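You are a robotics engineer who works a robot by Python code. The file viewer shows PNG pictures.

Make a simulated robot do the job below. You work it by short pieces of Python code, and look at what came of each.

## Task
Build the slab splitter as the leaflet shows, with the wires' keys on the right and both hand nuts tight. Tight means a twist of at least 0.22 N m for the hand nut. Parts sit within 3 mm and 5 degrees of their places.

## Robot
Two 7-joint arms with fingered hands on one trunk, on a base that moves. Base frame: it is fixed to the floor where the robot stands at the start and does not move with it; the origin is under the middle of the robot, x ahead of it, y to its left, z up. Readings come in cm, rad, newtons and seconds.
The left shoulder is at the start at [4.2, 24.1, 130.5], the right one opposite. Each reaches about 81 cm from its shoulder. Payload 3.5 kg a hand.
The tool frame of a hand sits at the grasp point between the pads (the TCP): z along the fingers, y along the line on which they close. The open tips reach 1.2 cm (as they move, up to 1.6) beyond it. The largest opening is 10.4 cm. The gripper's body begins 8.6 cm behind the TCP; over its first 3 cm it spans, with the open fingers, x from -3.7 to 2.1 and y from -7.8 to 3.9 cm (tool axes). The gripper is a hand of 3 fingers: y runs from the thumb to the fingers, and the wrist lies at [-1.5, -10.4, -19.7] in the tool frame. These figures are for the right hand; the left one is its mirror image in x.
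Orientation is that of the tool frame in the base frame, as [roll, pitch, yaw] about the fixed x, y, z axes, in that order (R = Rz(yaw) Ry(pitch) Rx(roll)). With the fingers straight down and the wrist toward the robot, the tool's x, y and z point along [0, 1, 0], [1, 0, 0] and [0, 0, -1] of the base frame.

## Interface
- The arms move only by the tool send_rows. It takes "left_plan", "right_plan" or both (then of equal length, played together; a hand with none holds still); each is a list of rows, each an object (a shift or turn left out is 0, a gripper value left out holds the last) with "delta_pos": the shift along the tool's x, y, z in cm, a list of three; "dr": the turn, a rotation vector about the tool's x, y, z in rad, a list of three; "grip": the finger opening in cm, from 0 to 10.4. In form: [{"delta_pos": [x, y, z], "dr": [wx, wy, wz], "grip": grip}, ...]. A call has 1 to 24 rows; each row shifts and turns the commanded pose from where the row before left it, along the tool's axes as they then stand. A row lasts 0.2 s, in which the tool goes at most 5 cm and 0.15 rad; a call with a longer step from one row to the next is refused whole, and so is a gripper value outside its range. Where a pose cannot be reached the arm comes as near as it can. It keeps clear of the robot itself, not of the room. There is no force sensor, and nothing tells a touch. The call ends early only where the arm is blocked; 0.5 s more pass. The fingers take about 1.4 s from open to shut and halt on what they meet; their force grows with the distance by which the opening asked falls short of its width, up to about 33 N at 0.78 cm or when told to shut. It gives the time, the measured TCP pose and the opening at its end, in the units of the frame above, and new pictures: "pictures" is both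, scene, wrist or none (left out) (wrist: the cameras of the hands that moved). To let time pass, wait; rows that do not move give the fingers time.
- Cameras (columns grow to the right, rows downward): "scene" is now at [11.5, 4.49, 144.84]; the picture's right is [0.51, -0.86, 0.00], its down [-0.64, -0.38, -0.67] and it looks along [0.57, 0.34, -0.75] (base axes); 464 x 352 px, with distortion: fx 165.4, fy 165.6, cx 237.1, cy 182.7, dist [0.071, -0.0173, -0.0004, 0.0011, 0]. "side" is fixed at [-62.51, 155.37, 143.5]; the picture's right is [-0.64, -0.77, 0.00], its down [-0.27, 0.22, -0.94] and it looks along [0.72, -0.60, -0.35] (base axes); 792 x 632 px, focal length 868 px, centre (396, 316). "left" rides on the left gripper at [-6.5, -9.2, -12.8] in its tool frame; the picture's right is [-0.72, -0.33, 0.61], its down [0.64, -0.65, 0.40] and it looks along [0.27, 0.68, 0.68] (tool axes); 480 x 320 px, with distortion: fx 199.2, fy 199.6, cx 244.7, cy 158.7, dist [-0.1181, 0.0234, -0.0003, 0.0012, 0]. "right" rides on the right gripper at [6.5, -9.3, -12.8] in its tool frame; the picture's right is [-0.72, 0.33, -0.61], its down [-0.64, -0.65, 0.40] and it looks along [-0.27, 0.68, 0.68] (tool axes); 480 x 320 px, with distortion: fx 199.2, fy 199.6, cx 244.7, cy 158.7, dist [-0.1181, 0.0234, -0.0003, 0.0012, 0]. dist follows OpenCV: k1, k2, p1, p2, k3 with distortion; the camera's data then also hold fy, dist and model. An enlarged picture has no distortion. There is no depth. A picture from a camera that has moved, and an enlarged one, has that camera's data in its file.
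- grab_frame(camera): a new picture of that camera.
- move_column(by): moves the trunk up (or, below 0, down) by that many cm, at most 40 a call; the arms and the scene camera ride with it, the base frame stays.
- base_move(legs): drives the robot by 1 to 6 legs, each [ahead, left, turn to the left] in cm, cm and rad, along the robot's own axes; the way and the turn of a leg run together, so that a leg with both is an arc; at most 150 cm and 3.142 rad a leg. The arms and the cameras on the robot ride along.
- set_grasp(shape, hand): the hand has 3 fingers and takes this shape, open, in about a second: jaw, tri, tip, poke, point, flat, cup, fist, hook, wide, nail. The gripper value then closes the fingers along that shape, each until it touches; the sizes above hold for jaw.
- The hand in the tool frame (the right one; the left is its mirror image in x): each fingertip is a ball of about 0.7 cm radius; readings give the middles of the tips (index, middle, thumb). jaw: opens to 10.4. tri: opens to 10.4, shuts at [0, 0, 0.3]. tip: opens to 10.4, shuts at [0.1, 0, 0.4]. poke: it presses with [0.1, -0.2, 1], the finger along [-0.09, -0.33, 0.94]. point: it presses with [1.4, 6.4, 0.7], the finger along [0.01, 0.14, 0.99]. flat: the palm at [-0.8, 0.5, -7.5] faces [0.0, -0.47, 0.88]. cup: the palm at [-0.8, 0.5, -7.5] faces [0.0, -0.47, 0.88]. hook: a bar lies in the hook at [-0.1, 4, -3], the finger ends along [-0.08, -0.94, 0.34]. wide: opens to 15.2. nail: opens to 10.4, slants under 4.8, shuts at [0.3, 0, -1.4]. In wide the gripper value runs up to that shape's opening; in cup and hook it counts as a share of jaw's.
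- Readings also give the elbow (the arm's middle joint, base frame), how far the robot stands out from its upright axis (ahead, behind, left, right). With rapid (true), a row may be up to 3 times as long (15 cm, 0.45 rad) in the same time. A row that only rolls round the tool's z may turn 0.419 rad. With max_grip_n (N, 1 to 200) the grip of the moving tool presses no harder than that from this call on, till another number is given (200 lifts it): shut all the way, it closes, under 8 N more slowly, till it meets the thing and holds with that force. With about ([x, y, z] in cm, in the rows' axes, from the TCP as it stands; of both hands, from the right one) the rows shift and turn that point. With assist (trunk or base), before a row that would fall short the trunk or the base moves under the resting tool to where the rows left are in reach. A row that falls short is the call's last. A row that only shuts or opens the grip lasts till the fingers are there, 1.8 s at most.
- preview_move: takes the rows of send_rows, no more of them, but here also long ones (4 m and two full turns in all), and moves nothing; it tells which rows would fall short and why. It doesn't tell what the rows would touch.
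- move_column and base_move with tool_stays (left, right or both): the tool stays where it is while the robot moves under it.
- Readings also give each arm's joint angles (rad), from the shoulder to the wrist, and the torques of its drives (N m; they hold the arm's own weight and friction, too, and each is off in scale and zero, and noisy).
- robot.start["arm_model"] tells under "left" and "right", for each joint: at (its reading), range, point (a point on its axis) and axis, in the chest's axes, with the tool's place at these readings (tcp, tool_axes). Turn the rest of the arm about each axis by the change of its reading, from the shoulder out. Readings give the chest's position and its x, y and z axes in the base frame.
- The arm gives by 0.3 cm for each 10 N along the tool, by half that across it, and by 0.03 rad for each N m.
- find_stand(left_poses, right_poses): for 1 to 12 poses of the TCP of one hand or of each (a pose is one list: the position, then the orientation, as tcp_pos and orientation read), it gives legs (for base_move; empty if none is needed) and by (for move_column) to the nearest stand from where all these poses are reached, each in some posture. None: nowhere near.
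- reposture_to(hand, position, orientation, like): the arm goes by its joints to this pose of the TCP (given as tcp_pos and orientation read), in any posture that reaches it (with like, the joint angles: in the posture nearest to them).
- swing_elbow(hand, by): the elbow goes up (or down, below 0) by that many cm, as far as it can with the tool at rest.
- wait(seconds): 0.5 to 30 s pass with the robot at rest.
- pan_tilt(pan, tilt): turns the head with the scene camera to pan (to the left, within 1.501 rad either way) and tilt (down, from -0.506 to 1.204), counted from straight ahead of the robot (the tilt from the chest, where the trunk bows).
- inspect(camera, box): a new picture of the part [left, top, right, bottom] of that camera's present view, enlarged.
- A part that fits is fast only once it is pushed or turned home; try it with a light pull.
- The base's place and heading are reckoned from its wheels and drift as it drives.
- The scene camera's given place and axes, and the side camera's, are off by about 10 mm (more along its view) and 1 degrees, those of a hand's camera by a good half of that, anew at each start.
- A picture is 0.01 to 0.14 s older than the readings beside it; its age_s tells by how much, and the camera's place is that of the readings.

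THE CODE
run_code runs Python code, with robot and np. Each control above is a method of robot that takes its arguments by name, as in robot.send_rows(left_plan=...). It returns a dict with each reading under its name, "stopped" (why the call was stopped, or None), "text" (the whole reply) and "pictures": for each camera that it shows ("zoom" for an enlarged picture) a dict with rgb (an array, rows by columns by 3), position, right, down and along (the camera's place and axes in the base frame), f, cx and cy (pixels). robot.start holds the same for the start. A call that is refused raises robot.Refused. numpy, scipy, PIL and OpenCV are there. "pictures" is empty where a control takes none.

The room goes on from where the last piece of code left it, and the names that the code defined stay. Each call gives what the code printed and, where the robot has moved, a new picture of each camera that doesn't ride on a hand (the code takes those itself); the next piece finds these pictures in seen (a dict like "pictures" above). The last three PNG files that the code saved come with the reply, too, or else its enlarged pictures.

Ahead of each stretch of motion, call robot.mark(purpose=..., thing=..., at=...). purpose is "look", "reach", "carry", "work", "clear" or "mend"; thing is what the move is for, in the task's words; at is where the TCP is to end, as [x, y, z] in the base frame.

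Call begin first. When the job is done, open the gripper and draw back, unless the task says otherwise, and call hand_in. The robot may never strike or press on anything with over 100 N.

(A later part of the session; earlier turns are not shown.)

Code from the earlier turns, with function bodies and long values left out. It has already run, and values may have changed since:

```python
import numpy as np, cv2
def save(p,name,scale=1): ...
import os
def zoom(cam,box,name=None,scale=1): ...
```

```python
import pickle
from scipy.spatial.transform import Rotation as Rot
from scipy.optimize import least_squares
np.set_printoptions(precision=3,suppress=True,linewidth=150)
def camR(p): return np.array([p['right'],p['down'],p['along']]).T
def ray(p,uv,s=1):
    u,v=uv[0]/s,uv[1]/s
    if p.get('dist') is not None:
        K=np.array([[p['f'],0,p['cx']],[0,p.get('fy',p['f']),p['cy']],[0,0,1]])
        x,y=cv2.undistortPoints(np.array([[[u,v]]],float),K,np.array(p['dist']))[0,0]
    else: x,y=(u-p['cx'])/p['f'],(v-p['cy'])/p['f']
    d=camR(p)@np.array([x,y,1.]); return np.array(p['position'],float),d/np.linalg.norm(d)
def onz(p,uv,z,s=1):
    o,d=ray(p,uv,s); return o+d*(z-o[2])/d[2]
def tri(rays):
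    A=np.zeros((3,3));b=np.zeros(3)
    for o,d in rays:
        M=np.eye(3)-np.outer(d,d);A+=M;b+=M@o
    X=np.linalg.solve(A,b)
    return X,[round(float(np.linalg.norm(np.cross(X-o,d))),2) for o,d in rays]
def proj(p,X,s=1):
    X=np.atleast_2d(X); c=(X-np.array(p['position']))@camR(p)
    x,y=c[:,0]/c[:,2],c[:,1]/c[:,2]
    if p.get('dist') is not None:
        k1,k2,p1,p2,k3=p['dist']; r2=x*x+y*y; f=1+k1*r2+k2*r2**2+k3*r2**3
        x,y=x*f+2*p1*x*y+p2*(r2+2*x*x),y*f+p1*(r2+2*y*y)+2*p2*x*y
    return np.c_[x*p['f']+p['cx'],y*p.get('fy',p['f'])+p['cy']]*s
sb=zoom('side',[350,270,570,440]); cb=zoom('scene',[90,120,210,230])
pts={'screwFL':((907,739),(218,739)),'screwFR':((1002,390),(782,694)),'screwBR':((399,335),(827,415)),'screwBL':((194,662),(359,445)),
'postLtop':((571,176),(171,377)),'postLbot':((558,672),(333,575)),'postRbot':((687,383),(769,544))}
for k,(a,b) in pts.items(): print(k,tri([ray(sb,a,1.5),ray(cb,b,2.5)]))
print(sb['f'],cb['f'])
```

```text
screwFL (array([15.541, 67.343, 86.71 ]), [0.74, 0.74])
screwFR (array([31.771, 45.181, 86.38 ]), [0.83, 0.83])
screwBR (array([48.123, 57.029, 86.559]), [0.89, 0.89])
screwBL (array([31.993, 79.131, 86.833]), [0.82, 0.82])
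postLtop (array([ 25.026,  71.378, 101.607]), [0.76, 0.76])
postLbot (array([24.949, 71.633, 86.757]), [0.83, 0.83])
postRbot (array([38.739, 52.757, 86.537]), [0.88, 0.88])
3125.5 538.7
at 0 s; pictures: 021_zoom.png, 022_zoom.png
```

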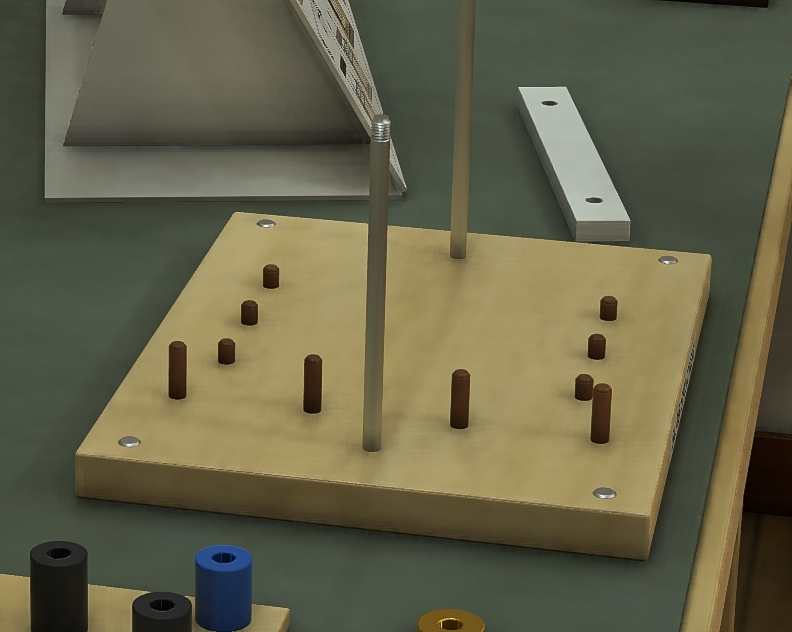

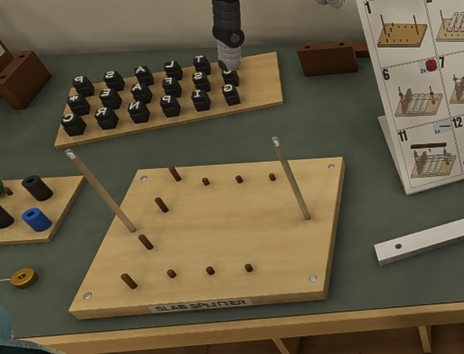

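```python
TH=np.radians(36.0)
def Rz(a): return Rot.from_euler('z',a).as_matrix()
RB=Rz(TH)  # bench axes (ahead,left,up) in base frame
def toB(X): return np.asarray(X)@RB
def frB(X): return np.asarray(X)@RB.T
def ortho(p,z,ar,lr,res=0.2,grid=10):
    a=np.arange(ar[1],ar[0],-res); l=np.arange(lr[1],lr[0],-res)
    L,A=np.meshgrid(l,a); P=frB(np.c_[A.ravel(),L.ravel(),np.full(A.size,z)])
    c=(P-np.array(p['position']))@camR(p)
    uv=proj(p,P); bad=(c[:,2]<=0)|(np.hypot(c[:,0],c[:,1])>2.0*c[:,2]); uv[bad]=-100
    im=cv2.remap(np.ascontiguousarray(p['rgb']).astype(np.uint8),uv[:,0].reshape(A.shape).astype(np.float32),uv[:,1].reshape(A.shape).astype(np.float32),cv2.INTER_CUBIC)
    if grid:
        for g in np.arange(np.ceil(ar[0]/grid)*grid,ar[1],grid):
            y=int(round((ar[1]-g)/res)); cv2.line(im,(0,y),(12,y),(255,255,0),1); cv2.putText(im,'%g'%g,(14,y+4),0,0.4,(255,255,0),1)
        for g in np.arange(np.ceil(lr[0]/grid)*grid,lr[1],grid):
            x=int(round((lr[1]-g)/res)); cv2.line(im,(x,0),(x,12),(255,255,0),1); cv2.putText(im,'%g'%g,(x-8,24),0,0.4,(255,255,0),1)
    return im
S0=robot.start['pictures']
save(np.vstack([ortho(S0['scene'],84.7,(20,120),(-130,140),0.2),ortho(S0['side'],84.7,(20,120),(-130,140),0.2)]),'a.png')
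save(np.vstack([ortho(S0['scene'],0,(-100,150),(-250,150),0.5,20),ortho(S0['side'],0,(-100,150),(-250,150),0.5,20)]),'b.png')
for k,(a,b) in pts.items(): print(k,toB(tri([ray(sb,a,1.5),ray(cb,b,2.5)])[0]))
```

```text
screwFL [52.156 45.347 86.71 ]
screwFR [52.26  17.878 86.38 ]
screwBR [72.453 17.851 86.559]
screwBL [72.395 45.213 86.833]
postLtop [ 62.202  43.036 101.607]
postLbot [62.289 43.288 86.757]
postRbot [62.351 19.911 86.537]
at 0 s; pictures: a.png, b.png
```

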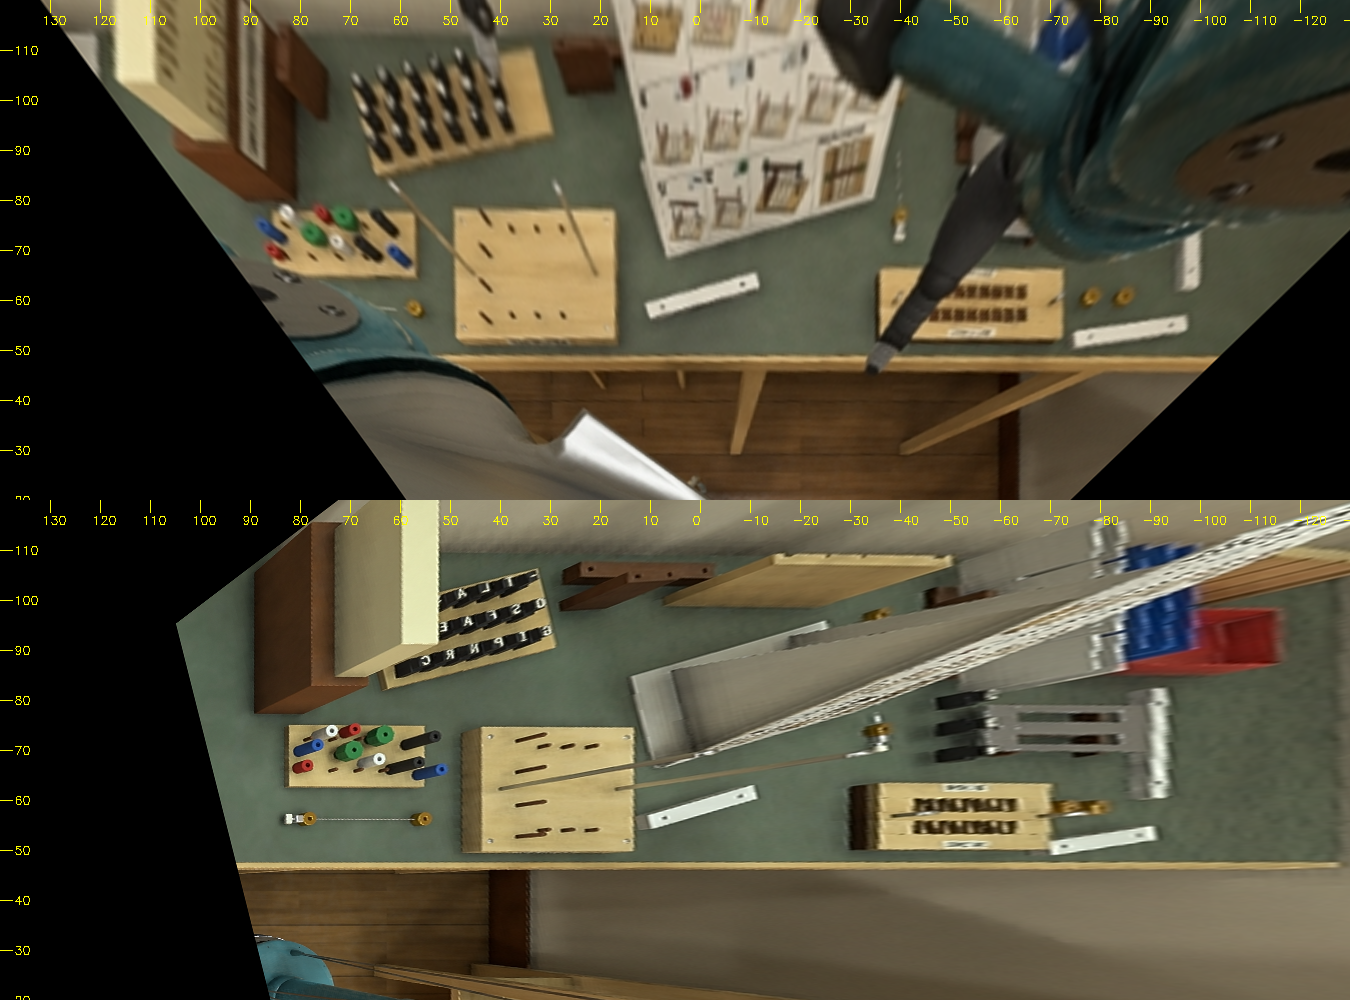

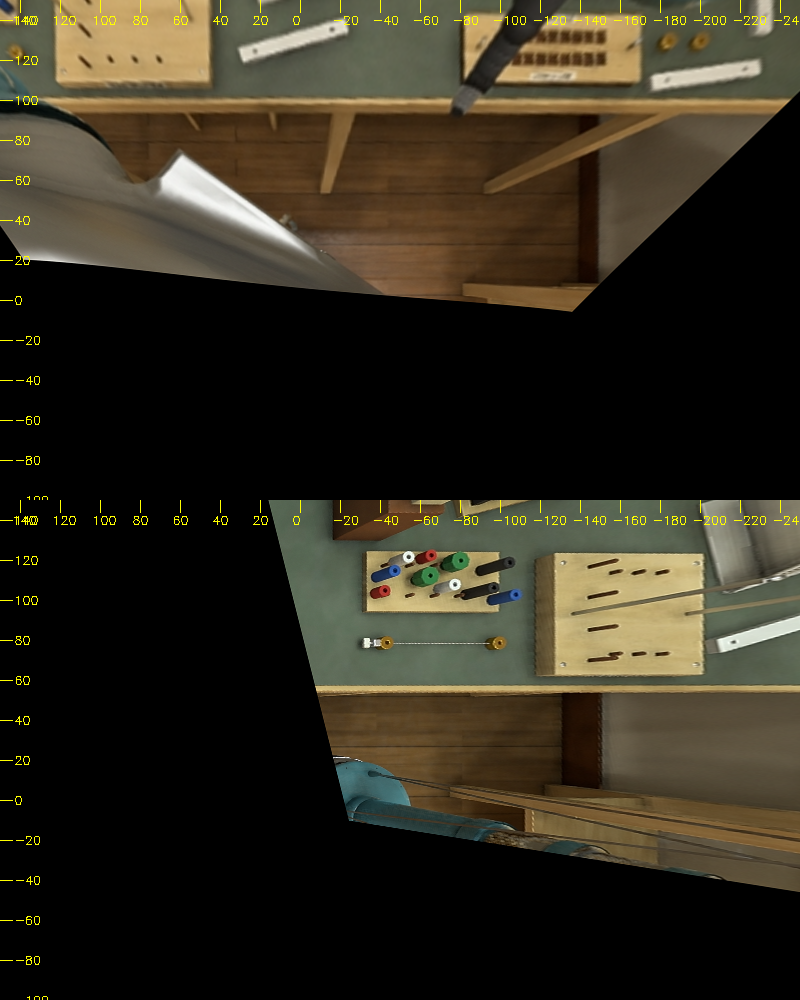

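```python
s1=zoom('side',[600,150,792,632],'a.png',1.5)
r1=zoom('right',[190,220,420,320],'b.png',2)
c1=zoom('scene',[330,260,464,352],'c.png',2)
```

```text
at 0 s; pictures: a.png, b.png, c.png
```

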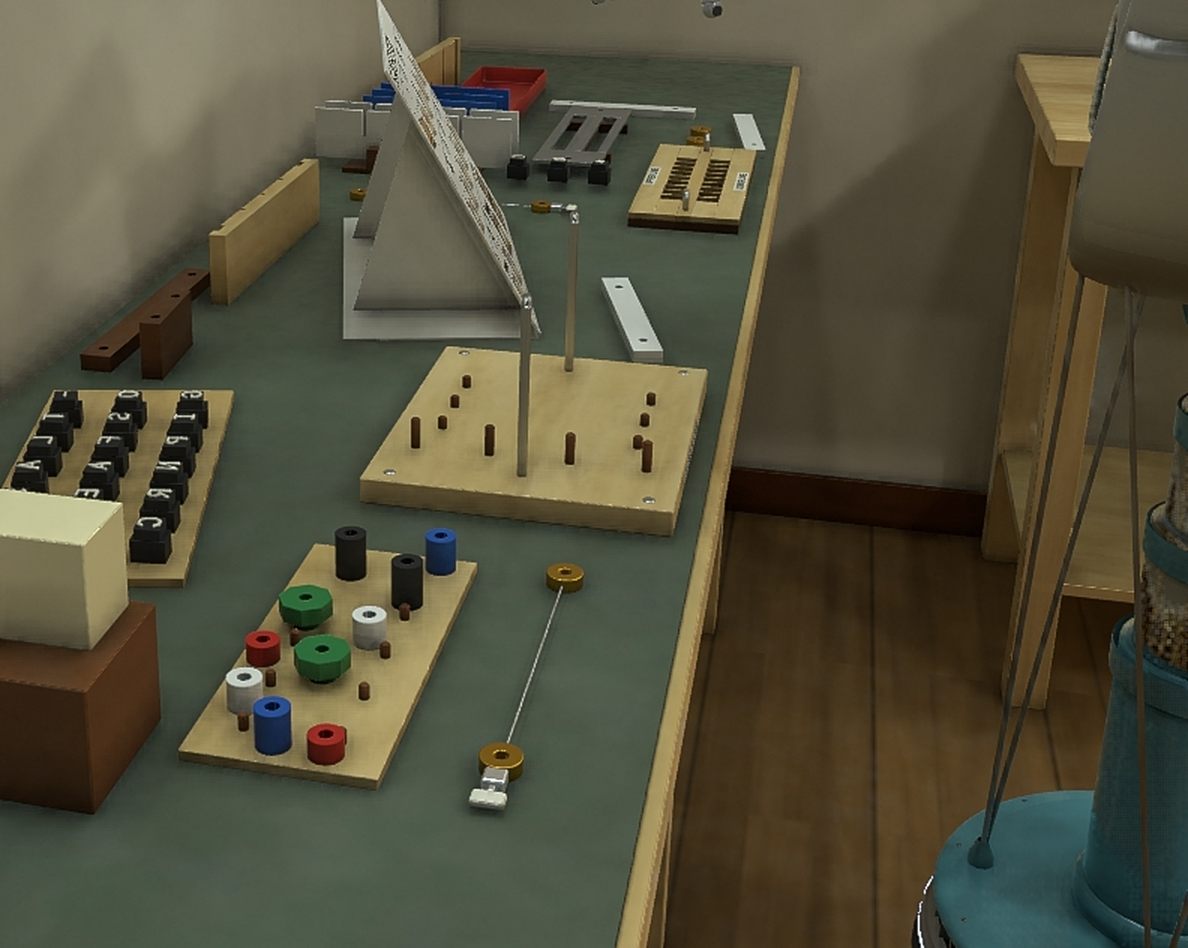

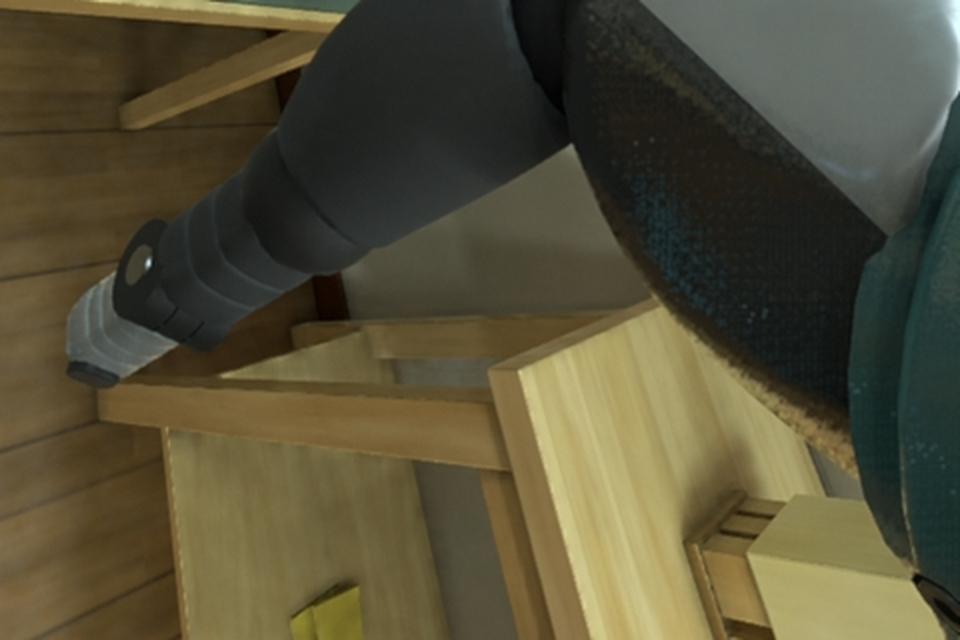

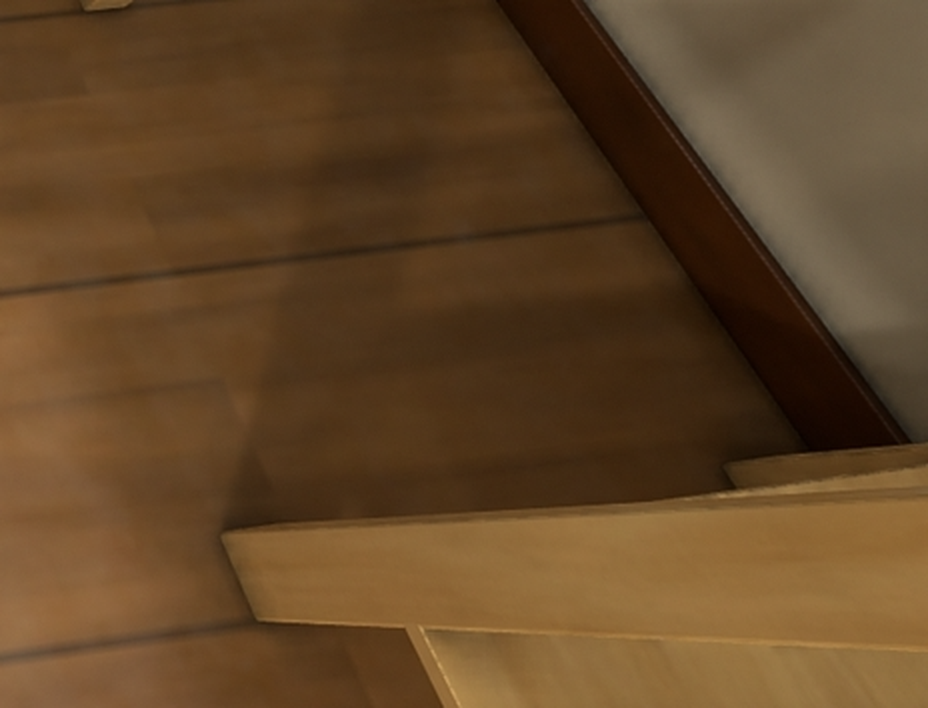

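```python
print('leg',toB(onz(c1,(222,533),0,2)),toB(onz(c1,(258,621),0,2)),toB(onz(s1,(1002,706),0,1.5)),toB(onz(r1,(98,418),0,2)))
X,e=tri([ray(s1,(1058,140),1.5),ray(r1,(518,371),2)]);print('top corner',toB(X),e)
print('far corner',toB(onz(s1,(1019,55),X[2],1.5)))
print('wall',toB(onz(c1,(500,0),0,2)))
print('bench legs',toB(onz(S0['scene'],(244,263),0)),toB(onz(S0['scene'],(340,254),0)))
sc=zoom('side',[330,150,600,300]); cc=zoom('scene',[330,120,464,220])
for k,a,b in [('R2 holeL',(1061,465),(594,642)),('R2 holeR',(1039,408),(850,584)),('R3 near',(885,388),(763,437))]:
    X,e=tri([ray(sc,a,1.5),ray(cc,b,2.5)]);print(k,toB(X),e)
print('R3 far',toB(onz(sc,(652,375),85.3,1.5)),toB(onz(sc,(885,388),85.3,1.5)))
for a in [(824,154),(891,300)]: print('R1',toB(onz(sb,a,85.8,1.5)))
ra=zoom('right',[180,35,280,135])
for k,a in [('W3 ring',(395,138)),('W2 far',(337,190)),('W2 key ring',(362,459))]: print(k,toB(onz(ra,a,85.5,2)))
```

```text
leg [  8.414 -81.503   0.   ] [  2.589 -81.305   0.   ] [  8.024 -74.095   0.   ] [  2.296 -82.689   0.   ]
top corner [  9.437 -85.469  84.671] [0.12, 0.12]
far corner [  10.052 -146.535   84.671]
wall [  49.722 -139.781    0.   ]
bench legs [ 53.43  -12.764   0.   ] [ 53.792 -92.708   0.   ]
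R2 holeL [ 51.653 -77.52   84.274] [1.06, 1.06]
R2 holeR [ 54.053 -93.762  84.101] [1.1, 1.1]
R3 near [ 64.72  -97.721  84.092] [1.18, 1.18]
R3 far [ 78.751 -88.508  85.3  ] [ 63.155 -88.5    85.3  ]
R1 [60.411 -4.596 85.8  ]
R1 [56.126 10.231 85.8  ]
W3 ring [108.684 -46.791  85.5  ]
W2 far [ 99.406 -41.003  85.5  ]
W2 key ring [ 75.383 -40.616  85.5  ]
at 0 s; pictures: 026_zoom.png, 027_zoom.png, 028_zoom.png
```

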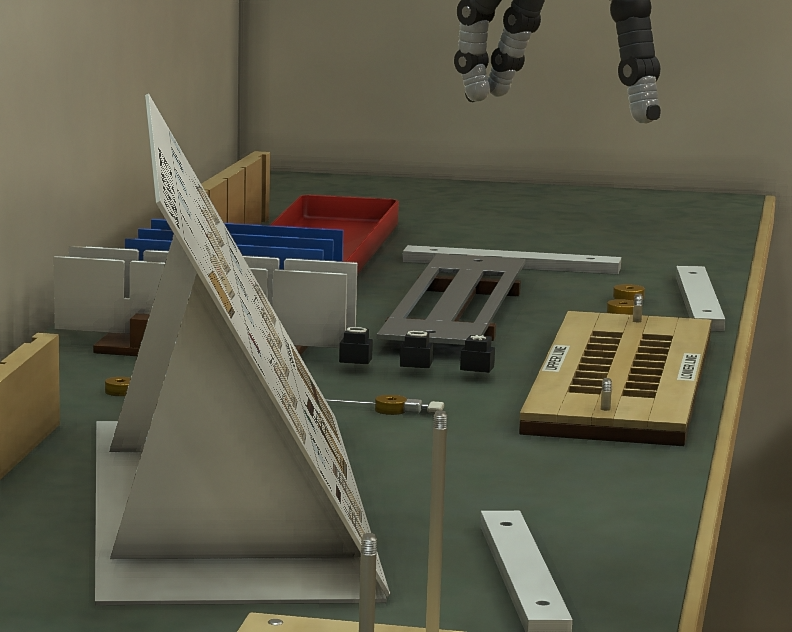

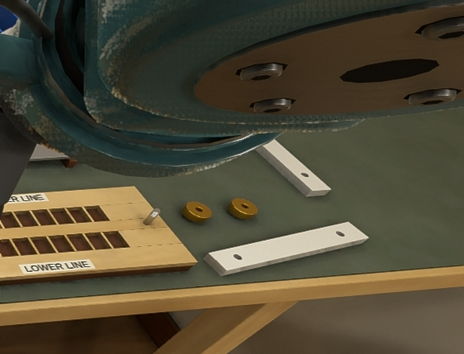

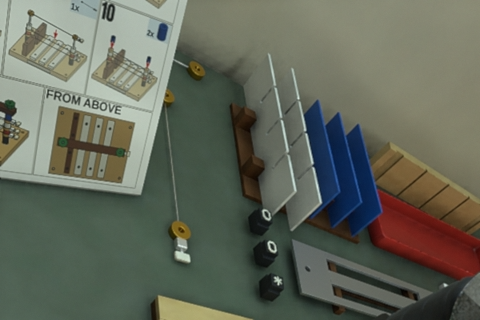

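```python
import time
h0=zoom('side',[470,0,670,170],'a.png',1.5)
sA=zoom('side',[400,290,532,395],'b.png',1.5)
cA=zoom('scene',[100,158,190,222],'c.png',2.5)
print(sA['f'],cA['f'])
print([m for m in dir(robot) if not m.startswith('_')])
print(os.cpu_count())
```

```text
5209.2 896.7
['Refused', 'start']
2
at 0 s; pictures: a.png, b.png, c.png
```

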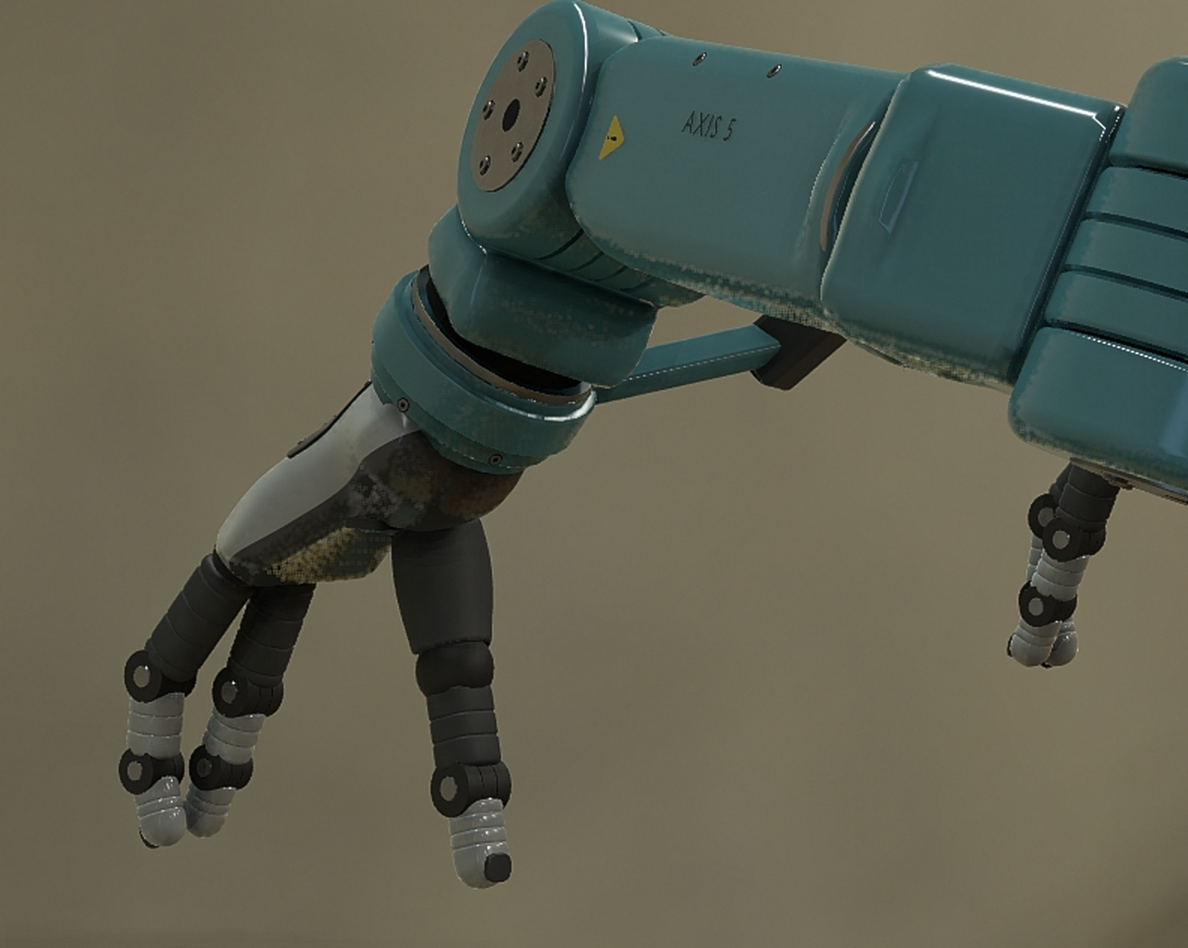

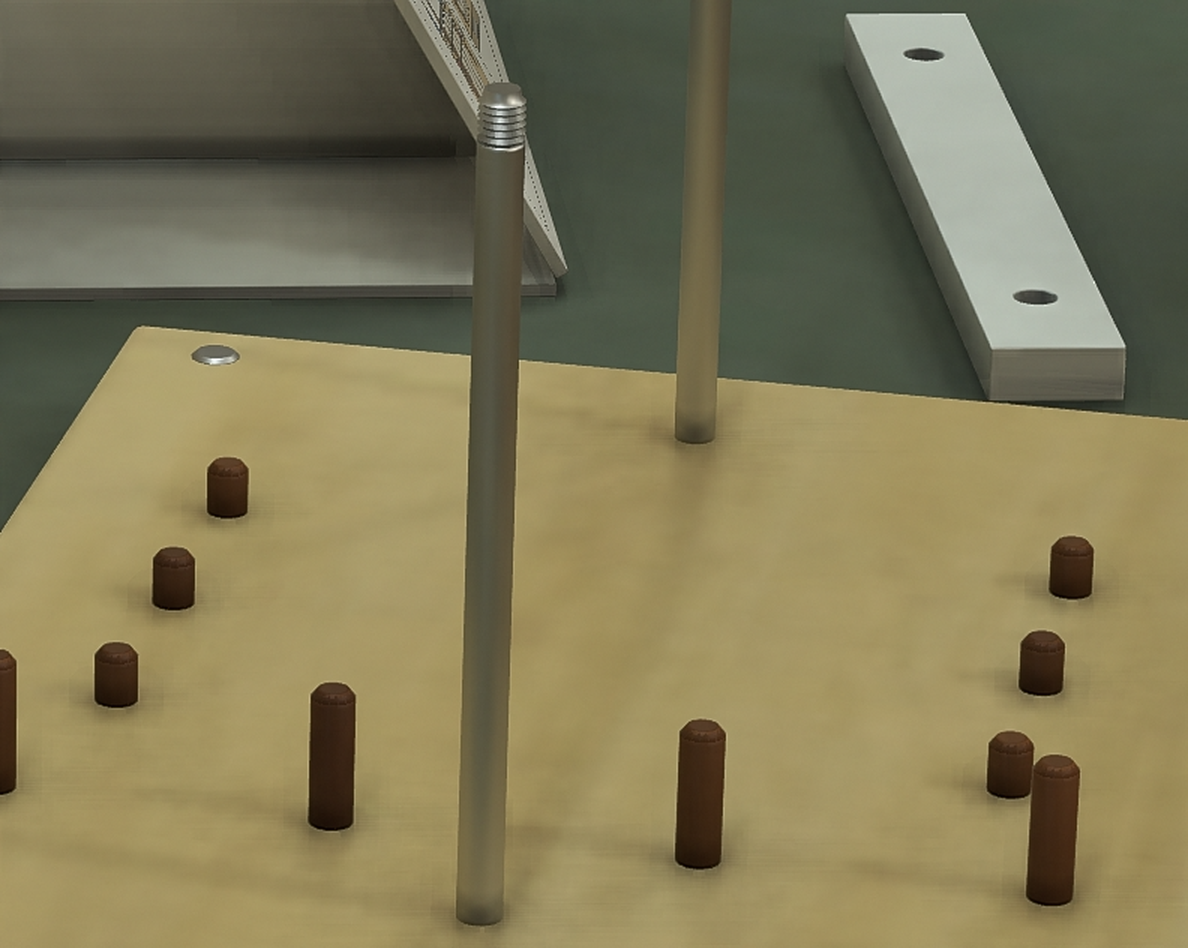

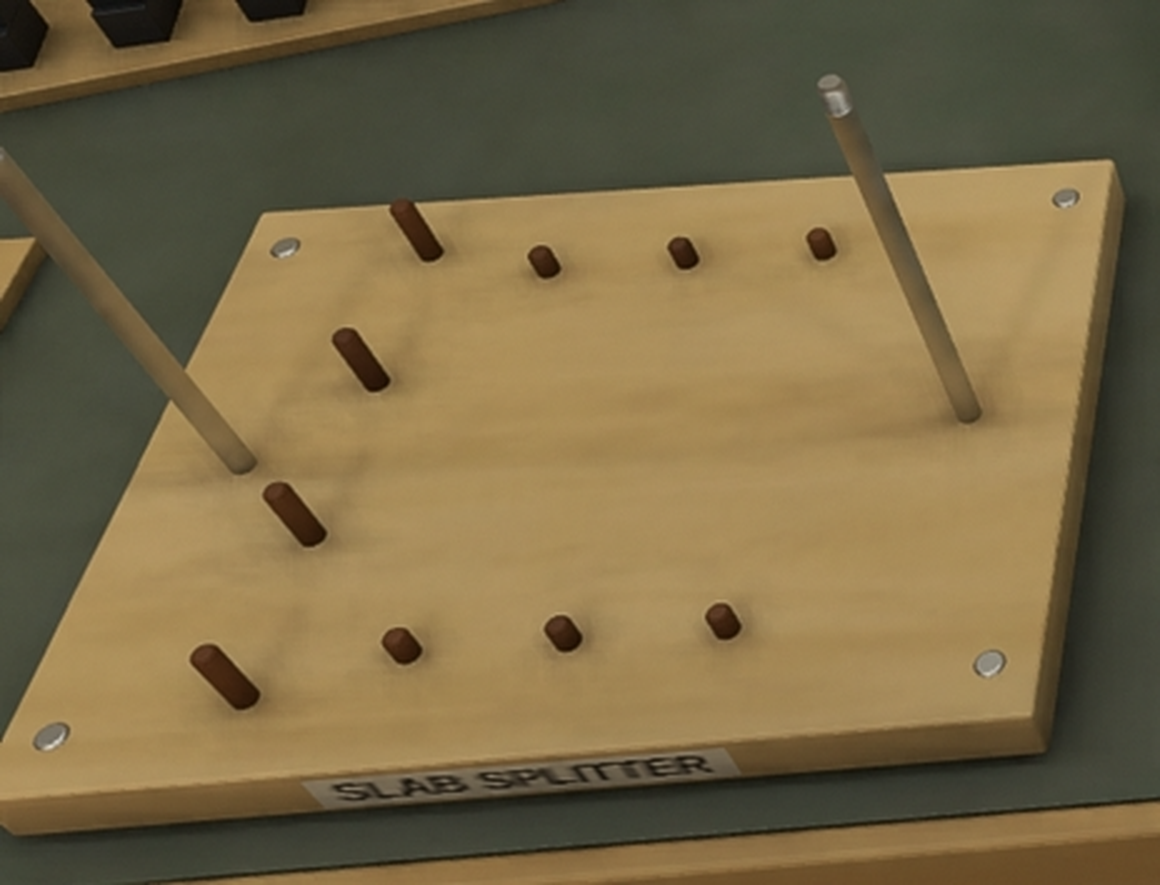

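```python
src=r'''
import numpy as np, cv2, pickle, copy
from scipy.ndimage import map_coordinates, gaussian_filter
import scipy.sparse as sp, scipy.sparse.linalg as spl
def rv(v): return cv2.Rodrigues(np.asarray(v,float))[0]
def rvi(R): return Rot.from_matrix(R).as_rotvec()
def Rz(a):
    c,s=np.cos(a),np.sin(a); return np.array([[c,-s,0],[s,c,0],[0,0,1.]])
def orth(R):
    U,_,V=np.linalg.svd(R); return U@V
def par(k,v,sig):
    v=np.atleast_1d(np.array(v,float)); P[k]=v.copy(); PR[k]=(v.copy(),np.broadcast_to(np.array(sig,float),v.shape).copy())
def stance_T(Q,st):
    # odometry (bench-turned) -> world, turned about the robot's place
    s=Q[st]; c=STC[st]; R=Rz(s[2]); return R, c-R@c+np.array([s[0],s[1],0])
def cam_pose(Q,p):
    R,t=p['R0'],p['t0']; m=Q[p['cam']]
    if p['cam']!='side':
        n=Q[p['shot']]; R=rv(n[3:])@R; t=t+n[:3]
    t=t+R@m[:3]; R=R@rv(m[3:6])
    if p['cam']!='side':
        Rs,ts=stance_T(Q,p['st']); R=Rs@R; t=Rs@t+ts
    return R,t
def cam_keys(p): return [p['cam']] if p['cam']=='side' else [p['cam'],p['shot'],p['st']]
def pj(Q,p,X,Rt=None):
    R,t=Rt if Rt is not None else cam_pose(Q,p); c=(np.atleast_2d(X)-t)@R
    x,y=c[:,0]/c[:,2],c[:,1]/c[:,2]; s=1+Q[p['cam']][6]; x=x*s;y=y*s
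    if p.get('dist') is not None:
        k1,k2,p1,p2,k3=p['dist']; r2=x*x+y*y; f=1+k1*r2+k2*r2**2
        x,y=x*f+2*p1*x*y+p2*(r2+2*x*x),y*f+p1*(r2+2*y*y)+2*p2*x*y
    return np.c_[x*p['f']+p['cx']-.5,y*p.get('fy',p['f'])+p['cy']-.5]
def wray(p,uv,s=1):
    R,t=cam_pose(P,p); u,v=(uv[0]+.5)/s,(uv[1]+.5)/s
    if p.get('dist') is not None:
        K=np.array([[p['f'],0,p['cx']],[0,p.get('fy',p['f']),p['cy']],[0,0,1]])
        x,y=cv2.undistortPoints(np.array([[[u,v]]],float),K,np.array(p['dist']))[0,0]
    else: x,y=(u-p['cx'])/p['f'],(v-p['cy'])/p['f']
    k=1+P[p['cam']][6]; d=R@np.array([x/k,y/k,1.]); return t,d/np.linalg.norm(d)
def wz(p,uv,z,s=1):
    o,d=wray(p,uv,s); return o+d*(z-o[2])/d[2]
def tcp_odo(r,h): return RB.T@Rot.from_euler('xyz',r[h+'_orientation']).as_matrix(), toB(np.array(r[h+'_tcp_pos'],float))
def tcp_w(Q,p,h):
    R,t=p['tcp'][h]; k='n%s%d'%(h,p['seq'])
    if k in Q: n=Q[k]; c=p['tcp'][h][1]
    if k in Q:
        # the same small error as that of the hand's camera
        cp=t+R@CAMOFF[h]; Rn=rv(n[3:]); t=Rn@(t-cp)+cp+n[:3]; R=Rn@R
    Rs,ts=stance_T(Q,p['st']); return Rs@R,Rs@t+ts
CAMOFF={'left':np.array([-6.5,-9.2,-12.8]),'right':np.array([6.5,-9.3,-12.8])}
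def reg(p,cam,r=None):
    r=r or G['last']
    p=dict(p); p['cam']=cam; p['R0']=orth(RB.T@camR(p)); p['t0']=toB(np.array(p['position'],float)); p['st']=G['st']; p['seq']=G['seq']
    p['tcp']={h:tcp_odo(r,h) for h in('left','right')}; p['tips']={h:np.array(r[h+'_fingertips']) for h in('left','right')}
    p['shot']='n%s%d'%(cam,G['seq'])
    for c in ('scene','left','right'):
        k='n%s%d'%(c,G['seq'])
        if k not in P: par(k,np.zeros(6),[.03,.03,.03,.0012,.0012,.0012])
    p['rgb']=np.ascontiguousarray(p['rgb']).astype(np.uint8); p['id']=len(PICS); PICS.append(p); return p
SIZE={'scene':(464,352),'side':(792,632),'left':(480,320),'right':(480,320)}
def frame(cam):
    key=(cam,G['seq'])
    if key not in FR: FR[key]=reg(robot.grab_frame(camera=cam)['pictures'][cam],cam)
    return FR[key]
def zbox(cam,box): return reg(robot.inspect(camera=cam,box=[float(b) for b in box])['pictures']['zoom'],cam)
def look(cam,X,z=6,margin=1.0):
    f=frame(cam); uv=pj(P,f,np.atleast_2d(X)); W,H=SIZE[cam]
    lo,hi=uv.min(0),uv.max(0); c=(lo+hi)/2
    z=min(z,W/max((hi-lo)[0]*margin,1),H/max((hi-lo)[1]*margin,1)); z=max(z,1.05); w,h=W/z,H/z
    x0=np.clip(c[0]-w/2,0,W-w); y0=np.clip(c[1]-h/2,0,H-h)
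    return zbox(cam,[x0,y0,x0+w,y0+h])
# prims: ('cyl',x,y,z0,z1,r,flags) flags t top rim, b bottom rim, s sides ; ('cir',x,y,z,r) ; ('box',x0,x1,y0,y1,z0,z1,flags); ('seg',a,b) ; ('prism',x,y,z0,z1,r,n,flags); ('rod',a,b,r)
def edges(prims,c,sel=None):
    X=[];T=[];ID=[];V=[]
    def add(x,t,i,v=None):
        X.append(x);T.append(np.broadcast_to(t,x.shape));ID.append(np.full(len(x),i));V.append(np.ones(len(x),bool) if v is None else np.broadcast_to(v,(len(x),)))
    def circ(x,y,z,r,a): return np.c_[x+r*np.cos(a),y+r*np.sin(a),np.full(len(a),z)],np.c_[-np.sin(a),np.cos(a),0*a]
    def seg(a,b,i,v,n):
        s=np.linspace(.06,.94,n)[:,None]; a=np.array(a,float);b=np.array(b,float); add(a+(b-a)*s,(b-a)/(np.linalg.norm(b-a)+1e-9),i,v)
    for i,q in enumerate(prims):
        if q[0]=='cir':
            _,x,y,z,r=q; add(*circ(x,y,z,r,np.linspace(0,2*np.pi,20,endpoint=False)),i,c[2]>z)
        elif q[0]=='cyl':
            _,x,y,z0,z1,r,fl=q; a0=np.arctan2(c[1]-y,c[0]-x); d=np.hypot(c[1]-y,c[0]-x); h=np.arccos(min(r/d,.999))
            if 't' in fl: add(*circ(x,y,z1,r,a0+np.linspace(0,2*np.pi,32,endpoint=False)),i)
            if 'k' in fl: add(*circ(x,y,z1,r,a0+np.pi+np.linspace(-1.2,1.2,8)),i)
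            if 'b' in fl: add(*circ(x,y,z0,r,a0+np.linspace(-h*.85,h*.85,10)),i)
            if 's' in fl:
                for s in(-1,1): seg([x+r*np.cos(a0+s*h),y+r*np.sin(a0+s*h),z0],[x+r*np.cos(a0+s*h),y+r*np.sin(a0+s*h),z1],i,None,30 if 'L' in fl else 7)
        elif q[0]=='rod':
            _,a,b,r=q; a=np.array(a,float);b=np.array(b,float); n=np.cross(b-a,c-a); n/=np.linalg.norm(n)
            for s in(-1,1): seg(a+s*r*n,b+s*r*n,i,None,20)
        elif q[0]=='seg': seg(q[1],q[2],i,None,30)
        elif q[0] in('box','prism'):
            if q[0]=='box':
                _,x0,x1,y0,y1,z0,z1,fl=q; pl=np.array([[x0,y0],[x1,y0],[x1,y1],[x0,y1]])
            else:
                _,x,y,z0,z1,r,n,fl=q; a=(np.arange(n)+.5)*2*np.pi/n; pl=np.c_[x+r*np.cos(a),y+r*np.sin(a)]/1.0
            n=len(pl); e=np.roll(pl,-1,0)-pl; fv=(e[:,1]*(c[0]-pl[:,0])-e[:,0]*(c[1]-pl[:,1]))>0
            for k in range(n):
                a,b=pl[k],pl[(k+1)%n]; m=(24 if 'L' in fl and k%2==0 or 'B' in fl else 8) if n==4 else 5
                if 't' in fl: seg([*a,z1],[*b,z1],i,True,m)
                if 'b' in fl: seg([*a,z0],[*b,z0],i,fv[k],m)
                if 's' in fl: seg([*a,z0],[*a,z1],i,fv[k] or fv[k-1],5)
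    return np.vstack(X),np.vstack(T),np.concatenate(ID),np.concatenate(V)
def hit(prims,c,X,skip=None,ID=None,grow=0.0):
    D=c-X; L=np.linalg.norm(D,axis=1); D=D/L[:,None]; out=np.zeros(len(X),bool); D=np.where(np.abs(D)<1e-9,1e-9,D)
    for i,q in enumerate(prims):
        g=grow if ID is None else -0.02
        if q[0]=='box':
            lo=np.array([q[1],q[3],q[5]])-g;hi=np.array([q[2],q[4],q[6]])+g
            a=(lo-X)/D;b=(hi-X)/D; t0=np.minimum(a,b).max(1);t1=np.maximum(a,b).min(1)
        elif q[0] in('cyl','prism'):
            x,y,z0,z1,r=q[1:6]; r=r+g; o=X[:,:2]-[x,y]; A=(D[:,:2]**2).sum(1);B=(o*D[:,:2]).sum(1);C=(o**2).sum(1)-r*r; ds=B*B-A*C; s=np.sqrt(np.maximum(ds,0))
            a=(z0-g-X[:,2])/D[:,2];b=(z1+g-X[:,2])/D[:,2]
            t0=np.maximum((-B-s)/A,np.minimum(a,b));t1=np.where(ds>0,np.minimum((-B+s)/A,np.maximum(a,b)),-1)
        else: continue
        h=(t1>t0)&(t1>0.12)
        if ID is not None: h&=ID!=i
        out|=h
    return out
def hand_caps(tips):
    s=np.sign(tips[0][0]-tips[1][0]); i,m,t=tips; C=[]
    ki=np.array([1.0*s,2.2,-8.0]);km=np.array([-1.6*s,2.2,-8.0]);kt=np.array([0,-4.0,-8.5])
    for tip,k,sg in((i,ki,1),(m,km,1),(t,kt,-1)):
        op=abs(tip[1]); a=tip+np.array([0,sg*(1.6-.2*op),-1.8]); b=tip+np.array([0,sg*(3.2-.45*op),-4.0]); b[0]=(tip[0]+k[0])/2
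        C+= [(tip,a,.85),(a,b,1.1),(b,k,1.4 if sg>0 else 1.8)]
    C+=[(np.array([-.5*s,1.5,-8.5]),np.array([-.8*s,-5,-12]),3.2),(np.array([-.8*s,-5,-12.]),np.array([-1.5*s,-10.4,-19.7]),4.2)]
    return C
def cap_hit(C,c,X):
    out=np.zeros(len(X),bool); D=X-c; L=np.linalg.norm(D,axis=1); D=D/L[:,None]
    for a,b,r in C:
        for s in np.linspace(0,1,5):
            q=a+(b-a)*s-c; t=D@q; out|=(q@q-t*t<r*r)&(t>0)&(t<L+r*.5)
    return out
def thing(name,prims,pose,keys): TH_[name]=dict(prims=prims,pose=pose,keys=list(keys))
def th_keys(n,p):
    k=list(TH_[n]['keys'])
    if 'hand' in TH_[n]: k+=[p['st'],'n%s%d'%(TH_[n]['hand'],p['seq'])]
    return k
def th_edges(Q,n,p,Rt):
    R,t=TH_[n]['pose'](Q,p); pr=TH_[n]['prims'](Q); c=(Rt[1]-t)@R
    X,T,ID,V=edges(pr,c); return X@R.T+t,T@R.T,ID,V,(pr,c,X)
def visible(n,p,occ=()):
    Rt=cam_pose(P,p); X,T,ID,V,(pr,c,Xl)=th_edges(P,n,p,Rt); V=V&~hit(pr,c,Xl,ID=ID)
    for o in occ:
        if o==n: continue
        R,t=TH_[o]['pose'](P,p); V&=~hit(TH_[o]['prims'](P),(Rt[1]-t)@R,(X-t)@R,grow=0.03)
    for h in('left','right'):
        R,t=tcp_w(P,p,h); V&=~cap_hit(hand_caps(p['tips'][h]),(Rt[1]-t)@R,(X-t)@R)
    uv=pj(P,p,X,Rt); tg=pj(P,p,X+.02*T,Rt)-uv; tg/=np.linalg.norm(tg,axis=1)[:,None]+1e-12
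    H,W=p['rgb'].shape[:2]; V&=(uv[:,0]>3)&(uv[:,0]<W-4)&(uv[:,1]>3)&(uv[:,1]<H-4)&((X-Rt[1])@Rt[0][:,2]>1)
    for x0,y0,x1,y1 in p.get('mask',[]): V&=~((uv[:,0]>x0)&(uv[:,0]<x1)&(uv[:,1]>y0)&(uv[:,1]<y1))
    return uv,tg,V,ID
def measure(n,p,w=4,occ=(),thr=2.5,sig=0.5,only=None):
    uv,tg,V,ID=visible(n,p,occ)
    if only is not None: V&=np.isin(ID,only)
    idx=np.where(V)[0]; OBS.pop((n,p['id']),None)
    if len(idx)==0: return 0
    uv,tg=uv[idx],tg[idx]; nr=np.c_[-tg[:,1],tg[:,0]]
    if 'sm' not in p: p['sm']=cv2.GaussianBlur(p['rgb'].astype(np.float32),(0,0),0.7)
    s=np.arange(-w-1,w+1.01,.25); prof=0
    for o in(-1.2,0,1.2):
        q=uv[:,None]+nr[:,None]*s[None,:,None]+tg[:,None]*o
        prof=prof+cv2.remap(p['sm'],q[...,0].astype(np.float32),q[...,1].astype(np.float32),cv2.INTER_CUBIC,borderMode=cv2.BORDER_REPLICATE)/3
    g=np.linalg.norm(prof[:,4:]-prof[:,:-4],axis=2); s=s[2:-2]
    pk=np.zeros_like(g,bool); pk[:,1:-1]=(g[:,1:-1]>=g[:,:-2])&(g[:,1:-1]>g[:,2:])
    sc=np.sqrt(g)*pk*np.exp(-.5*(s/(.7*w))**2); k=np.clip(sc.argmax(1),1,len(s)-2); r=np.arange(len(k))
    g0,g1,g2=g[r,k-1],g[r,k],g[r,k+1]; d=s[k]+.25*np.clip(.5*(g0-g2)/(g0-2*g1+g2-1e-9),-1,1); ok=(g1>thr)&(sc.max(1)>0)
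    if ok.sum()==0: return 0
    OBS[(n,p['id'])]=dict(n=n,p=p,idx=idx[ok],m=(uv+nr*d[:,None])[ok],nr=nr[ok],sig=sig,c=max(.6,w/4)); return int(ok.sum())
def click(n,p,Xl,uv,s=1,sig=1.5,tag=None):
    OBS[(n,p['id'],tag if tag is not None else str(uv))]=dict(n=n,p=p,Xl=Xl,m=(np.array(uv,float)+.5)/s-.5,sig=sig,c=1e3)
def resid(Q,o):
    p=o['p']; Rt=cam_pose(Q,p)
    if 'Xl' in o:
        R,t=TH_[o['n']]['pose'](Q,p); X=o['Xl'](Q) if callable(o['Xl']) else np.array(o['Xl'],float)
        return pj(Q,p,R@X+t,Rt)[0]-o['m']
    X=th_edges(Q,o['n'],p,Rt)[0][o['idx']]; return ((pj(Q,p,X,Rt)-o['m'])*o['nr']).sum(1)
def solve(free=None,obs=None,it=3,verbose=False):
    obs=list(OBS.values()) if obs is None else obs
    ks=[]
    for o in obs:
        o['keys']=[k for k in dict.fromkeys(cam_keys(o['p'])+th_keys(o['n'],o['p'])) if free is None or (free(k) if callable(free) else k in free)]
        ks+=o['keys']
    obs=[o for o in obs if o['keys']]
    ix={}
    for k in dict.fromkeys(ks):
        for j in np.where(PR[k][1]>0)[0]: ix[(k,j)]=len(ix)
    N=len(ix)
    for _ in range(it):
        H=np.zeros((N,N));b=np.zeros(N)
        for (k,j),i in ix.items(): w=1/PR[k][1][j]**2; H[i,i]+=w; b[i]+=w*(P[k][j]-PR[k][0][j])
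        for o in obs:
            r=resid(P,o); cols=[];J=[]
            for k in o['keys']:
                for j in np.where(PR[k][1]>0)[0]:
                    v=P[k][j];P[k][j]=v+1e-5;J.append((resid(P,o)-r)/1e-5);P[k][j]=v;cols.append(ix[(k,j)])
            if not cols: continue
            J=np.array(J).T; w=1/(1+(r/o['c'])**2)/o['sig']**2
            if 'idx' in o: w=w*min(1,25/len(r))**.5*.3
            H[np.ix_(cols,cols)]+=J.T@(J*w[:,None]); b[cols]+=J.T@(w*r)
        d=-np.linalg.solve(H,b)
        for (k,j),i in ix.items(): P[k][j]+=d[i]
    C=np.linalg.inv(H); G['cov']=(ix,C)
    for k in dict.fromkeys(ks): SD[k]=np.array([np.sqrt(C[ix[(k,j)],ix[(k,j)]]) if (k,j) in ix else 0 for j in range(len(P[k]))])
    if verbose: report(obs)
def report(obs):
    for o in obs:
        r=resid(P,o); print('  ',o['n'],o['p']['cam'],o['p']['id'],len(r),'med %.2f'%np.median(np.abs(r)),'in %.2f'%np.mean(np.abs(r)<1))
def show(*ks):
    for k in ks: print(k,P[k],'+-',SD.get(k))
def overlay(p,names,s=2,occ=(),crop=None,meas=False,gain=1):
    im=cv2.resize(np.clip(p['rgb']*float(gain),0,255).astype(np.uint8),None,fx=s,fy=s,interpolation=cv2.INTER_CUBIC)
    for n in names:
        uv,tg,V,ID=visible(n,p,occ)
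        for u in uv[V]: cv2.circle(im,tuple(np.round(((u+.5)*s-.5)*8).astype(int).tolist()),9,(255,0,255),-1,cv2.LINE_AA,3)
        if meas and (n,p['id']) in OBS:
            for u in OBS[(n,p['id'])]['m']: cv2.circle(im,tuple(np.round(((u+.5)*s-.5)*8).astype(int).tolist()),7,(0,255,255),-1,cv2.LINE_AA,3)
    return im
def sheet(ims,name,cols=2):
    h=max(i.shape[0] for i in ims);w=max(i.shape[1] for i in ims); rows=(len(ims)+cols-1)//cols; S=np.zeros((rows*h,cols*w,3),np.uint8)
    for k,i in enumerate(ims): S[k//cols*h:k//cols*h+i.shape[0],k%cols*w:k%cols*w+i.shape[1]]=i
    save(S,name)
def fit(pairs,free=None,ws=(10,5,2.5),occ=(),others=False,verbose=True,it=2):
    for w in ws:
        for n,p in pairs: measure(n,p,w,occ)
        obs=[OBS[(n,p['id'])] for n,p in pairs if (n,p['id']) in OBS]
        solve(free,None if others else obs,it)
    if verbose: report(obs)
'''
open('vis.py','w').write(src)
P={};PR={};SD={};OBS={};TH_={};PICS=[];FR={};STC={'st0':np.zeros(3)}
G=dict(st='st0',seq=0,last=robot.start)
exec(src)
d=np.radians(1)
par('st0',[0,0,0],0)
for c,s,a in(('side',1.2,1),('scene',1.2,1),('left',.6,.6),('right',.6,.6)): par(c,np.zeros(7),[s,s,s*1.5,a*d,a*d,a*d,.002])
par('tab',[84.7],2)
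par('board',[62.3,31.5,0],[3,3,.1])
# hx, hy, thick, screw x, screw y, post y, post h, post r, runner peg x, peg h, peg r, tall h
par('bs',[12.1,15.7,1.8,10.1,13.7,11.7,15,.4,8,1.0,.38,2.5],.5)
par('bp',[4.2,0,-4.2,8,3.0,8.9,0],[1,1,1,1,1,1,0.0])
def bprims(Q):
    hx,hy,th,sx,sy,py,ph,pr,rx,gh,gr,tl=Q['bs']; y1,y2,y3,yf,f1,f2,_=Q['bp']
    L=[('box',-hx,hx,-hy,hy,-th,0,'tbB')]
    for s in(1,-1): L+=[('cyl',0,s*py,0,ph-1.2,pr,'bsL'),('cyl',0,s*py,ph-1.2,ph,pr*.6,'k')]
    for y in(y1,y2,y3):
        for s in(1,-1): L+=[('cyl',s*rx,y,0,gh-.2,gr,'bs'),('cyl',s*rx,y,gh-.2,gh,gr*.55,'k')]
    for x in(f2,f1,-f1,-f2): L+=[('cyl',x,yf,0,tl-.2,gr,'bs'),('cyl',x,yf,tl-.2,tl,gr*.55,'k')]
    return L
thing('board',bprims,lambda Q,p:(Rz(Q['board'][2]),np.array([Q['board'][0],Q['board'][1],Q['tab'][0]+Q['bs'][2]])),['tab','board','bs','bp'])
sb=zbox('side',[350,270,570,440]); cb=zbox('scene',[90,120,210,230])
def B(i,*a): return lambda Q: np.array(i(Q['bs'],Q['bp']))
cl=[(lambda b,p:[-b[3],b[4],0],(907,739),(218,739)),(lambda b,p:[-b[3],-b[4],0],(1002,390),(782,694)),(lambda b,p:[b[3],-b[4],0],(399,335),(827,415)),(lambda b,p:[b[3],b[4],0],(194,662),(359,445)),
(lambda b,p:[0,b[5],b[6]],(571,176),(171,377)),(lambda b,p:[0,b[5],0],(558,672),(333,575)),(lambda b,p:[0,-b[5],0],(687,383),(769,544)),
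(lambda b,p:[b[8],p[0],b[9]],(340,511),(512,449)),(lambda b,p:[b[8],p[1],b[9]],(374,454),(596,443)),(lambda b,p:[b[8],p[2],b[9]],(406,400),(680,438)),
(lambda b,p:[-b[8],p[0],b[9]],(876,565),(426,680)),(lambda b,p:[-b[8],p[1],b[9]],(895,504),(523,672)),(lambda b,p:[-b[8],p[2],b[9]],(913,448),(620,665)),
(lambda b,p:[p[5],p[3],b[11]],(266,516),(429,422)),(lambda b,p:[p[4],p[3],b[11]],(469,536),(395,499)),(lambda b,p:[-p[4],p[3],b[11]],(691,558),(355,593)),(lambda b,p:[-p[5],p[3],b[11]],(903,579),(312,691)),
(lambda b,p:[-b[0],b[1],0],(975,773),(172,776)),(lambda b,p:[-b[0],b[1],-b[2]],(970,839),(196,797)),(lambda b,p:[b[0],-b[1],0],(352,318),(856,393))]
for f,a,b in cl: click('board',sb,B(f),a,1.5); click('board',cb,B(f),b,2.5)
solve(it=5); show('side','scene','tab','board','bs','bp')
print(max(np.abs(resid(P,o)).max() for o in OBS.values()))
save(overlay(sb,['board'],1.5),'a.png'); save(overlay(cb,['board'],2.5),'b.png')
```

```text
side [-0.167  0.463  0.032  0.012 -0.001 -0.004 -0.   ] +- [1.071 0.923 1.467 0.003 0.008 0.004 0.002]
scene [ 0.114 -0.115 -0.612 -0.005  0.004 -0.005 -0.   ] +- [1.062 0.981 1.216 0.007 0.009 0.007 0.002]
tab [85.141] +- [1.]
board [62.178 31.001  0.004] +- [1.109 1.067 0.009]
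bs [12.137 15.198  2.042 10.144 13.687 11.697 14.874  0.4    8.108  0.963  0.38   2.471] +- [0.127 0.168 0.081 0.106 0.145 0.137 0.167 0.5   0.084 0.05  0.5   0.06 ]
bp [ 4.016 -0.744 -5.499  8.379  3.251  9.324  0.   ] +- [0.115 0.113 0.128 0.12  0.055 0.103 0.   ]
1.6533247567017781
at 0 s; pictures: a.png, b.png
```

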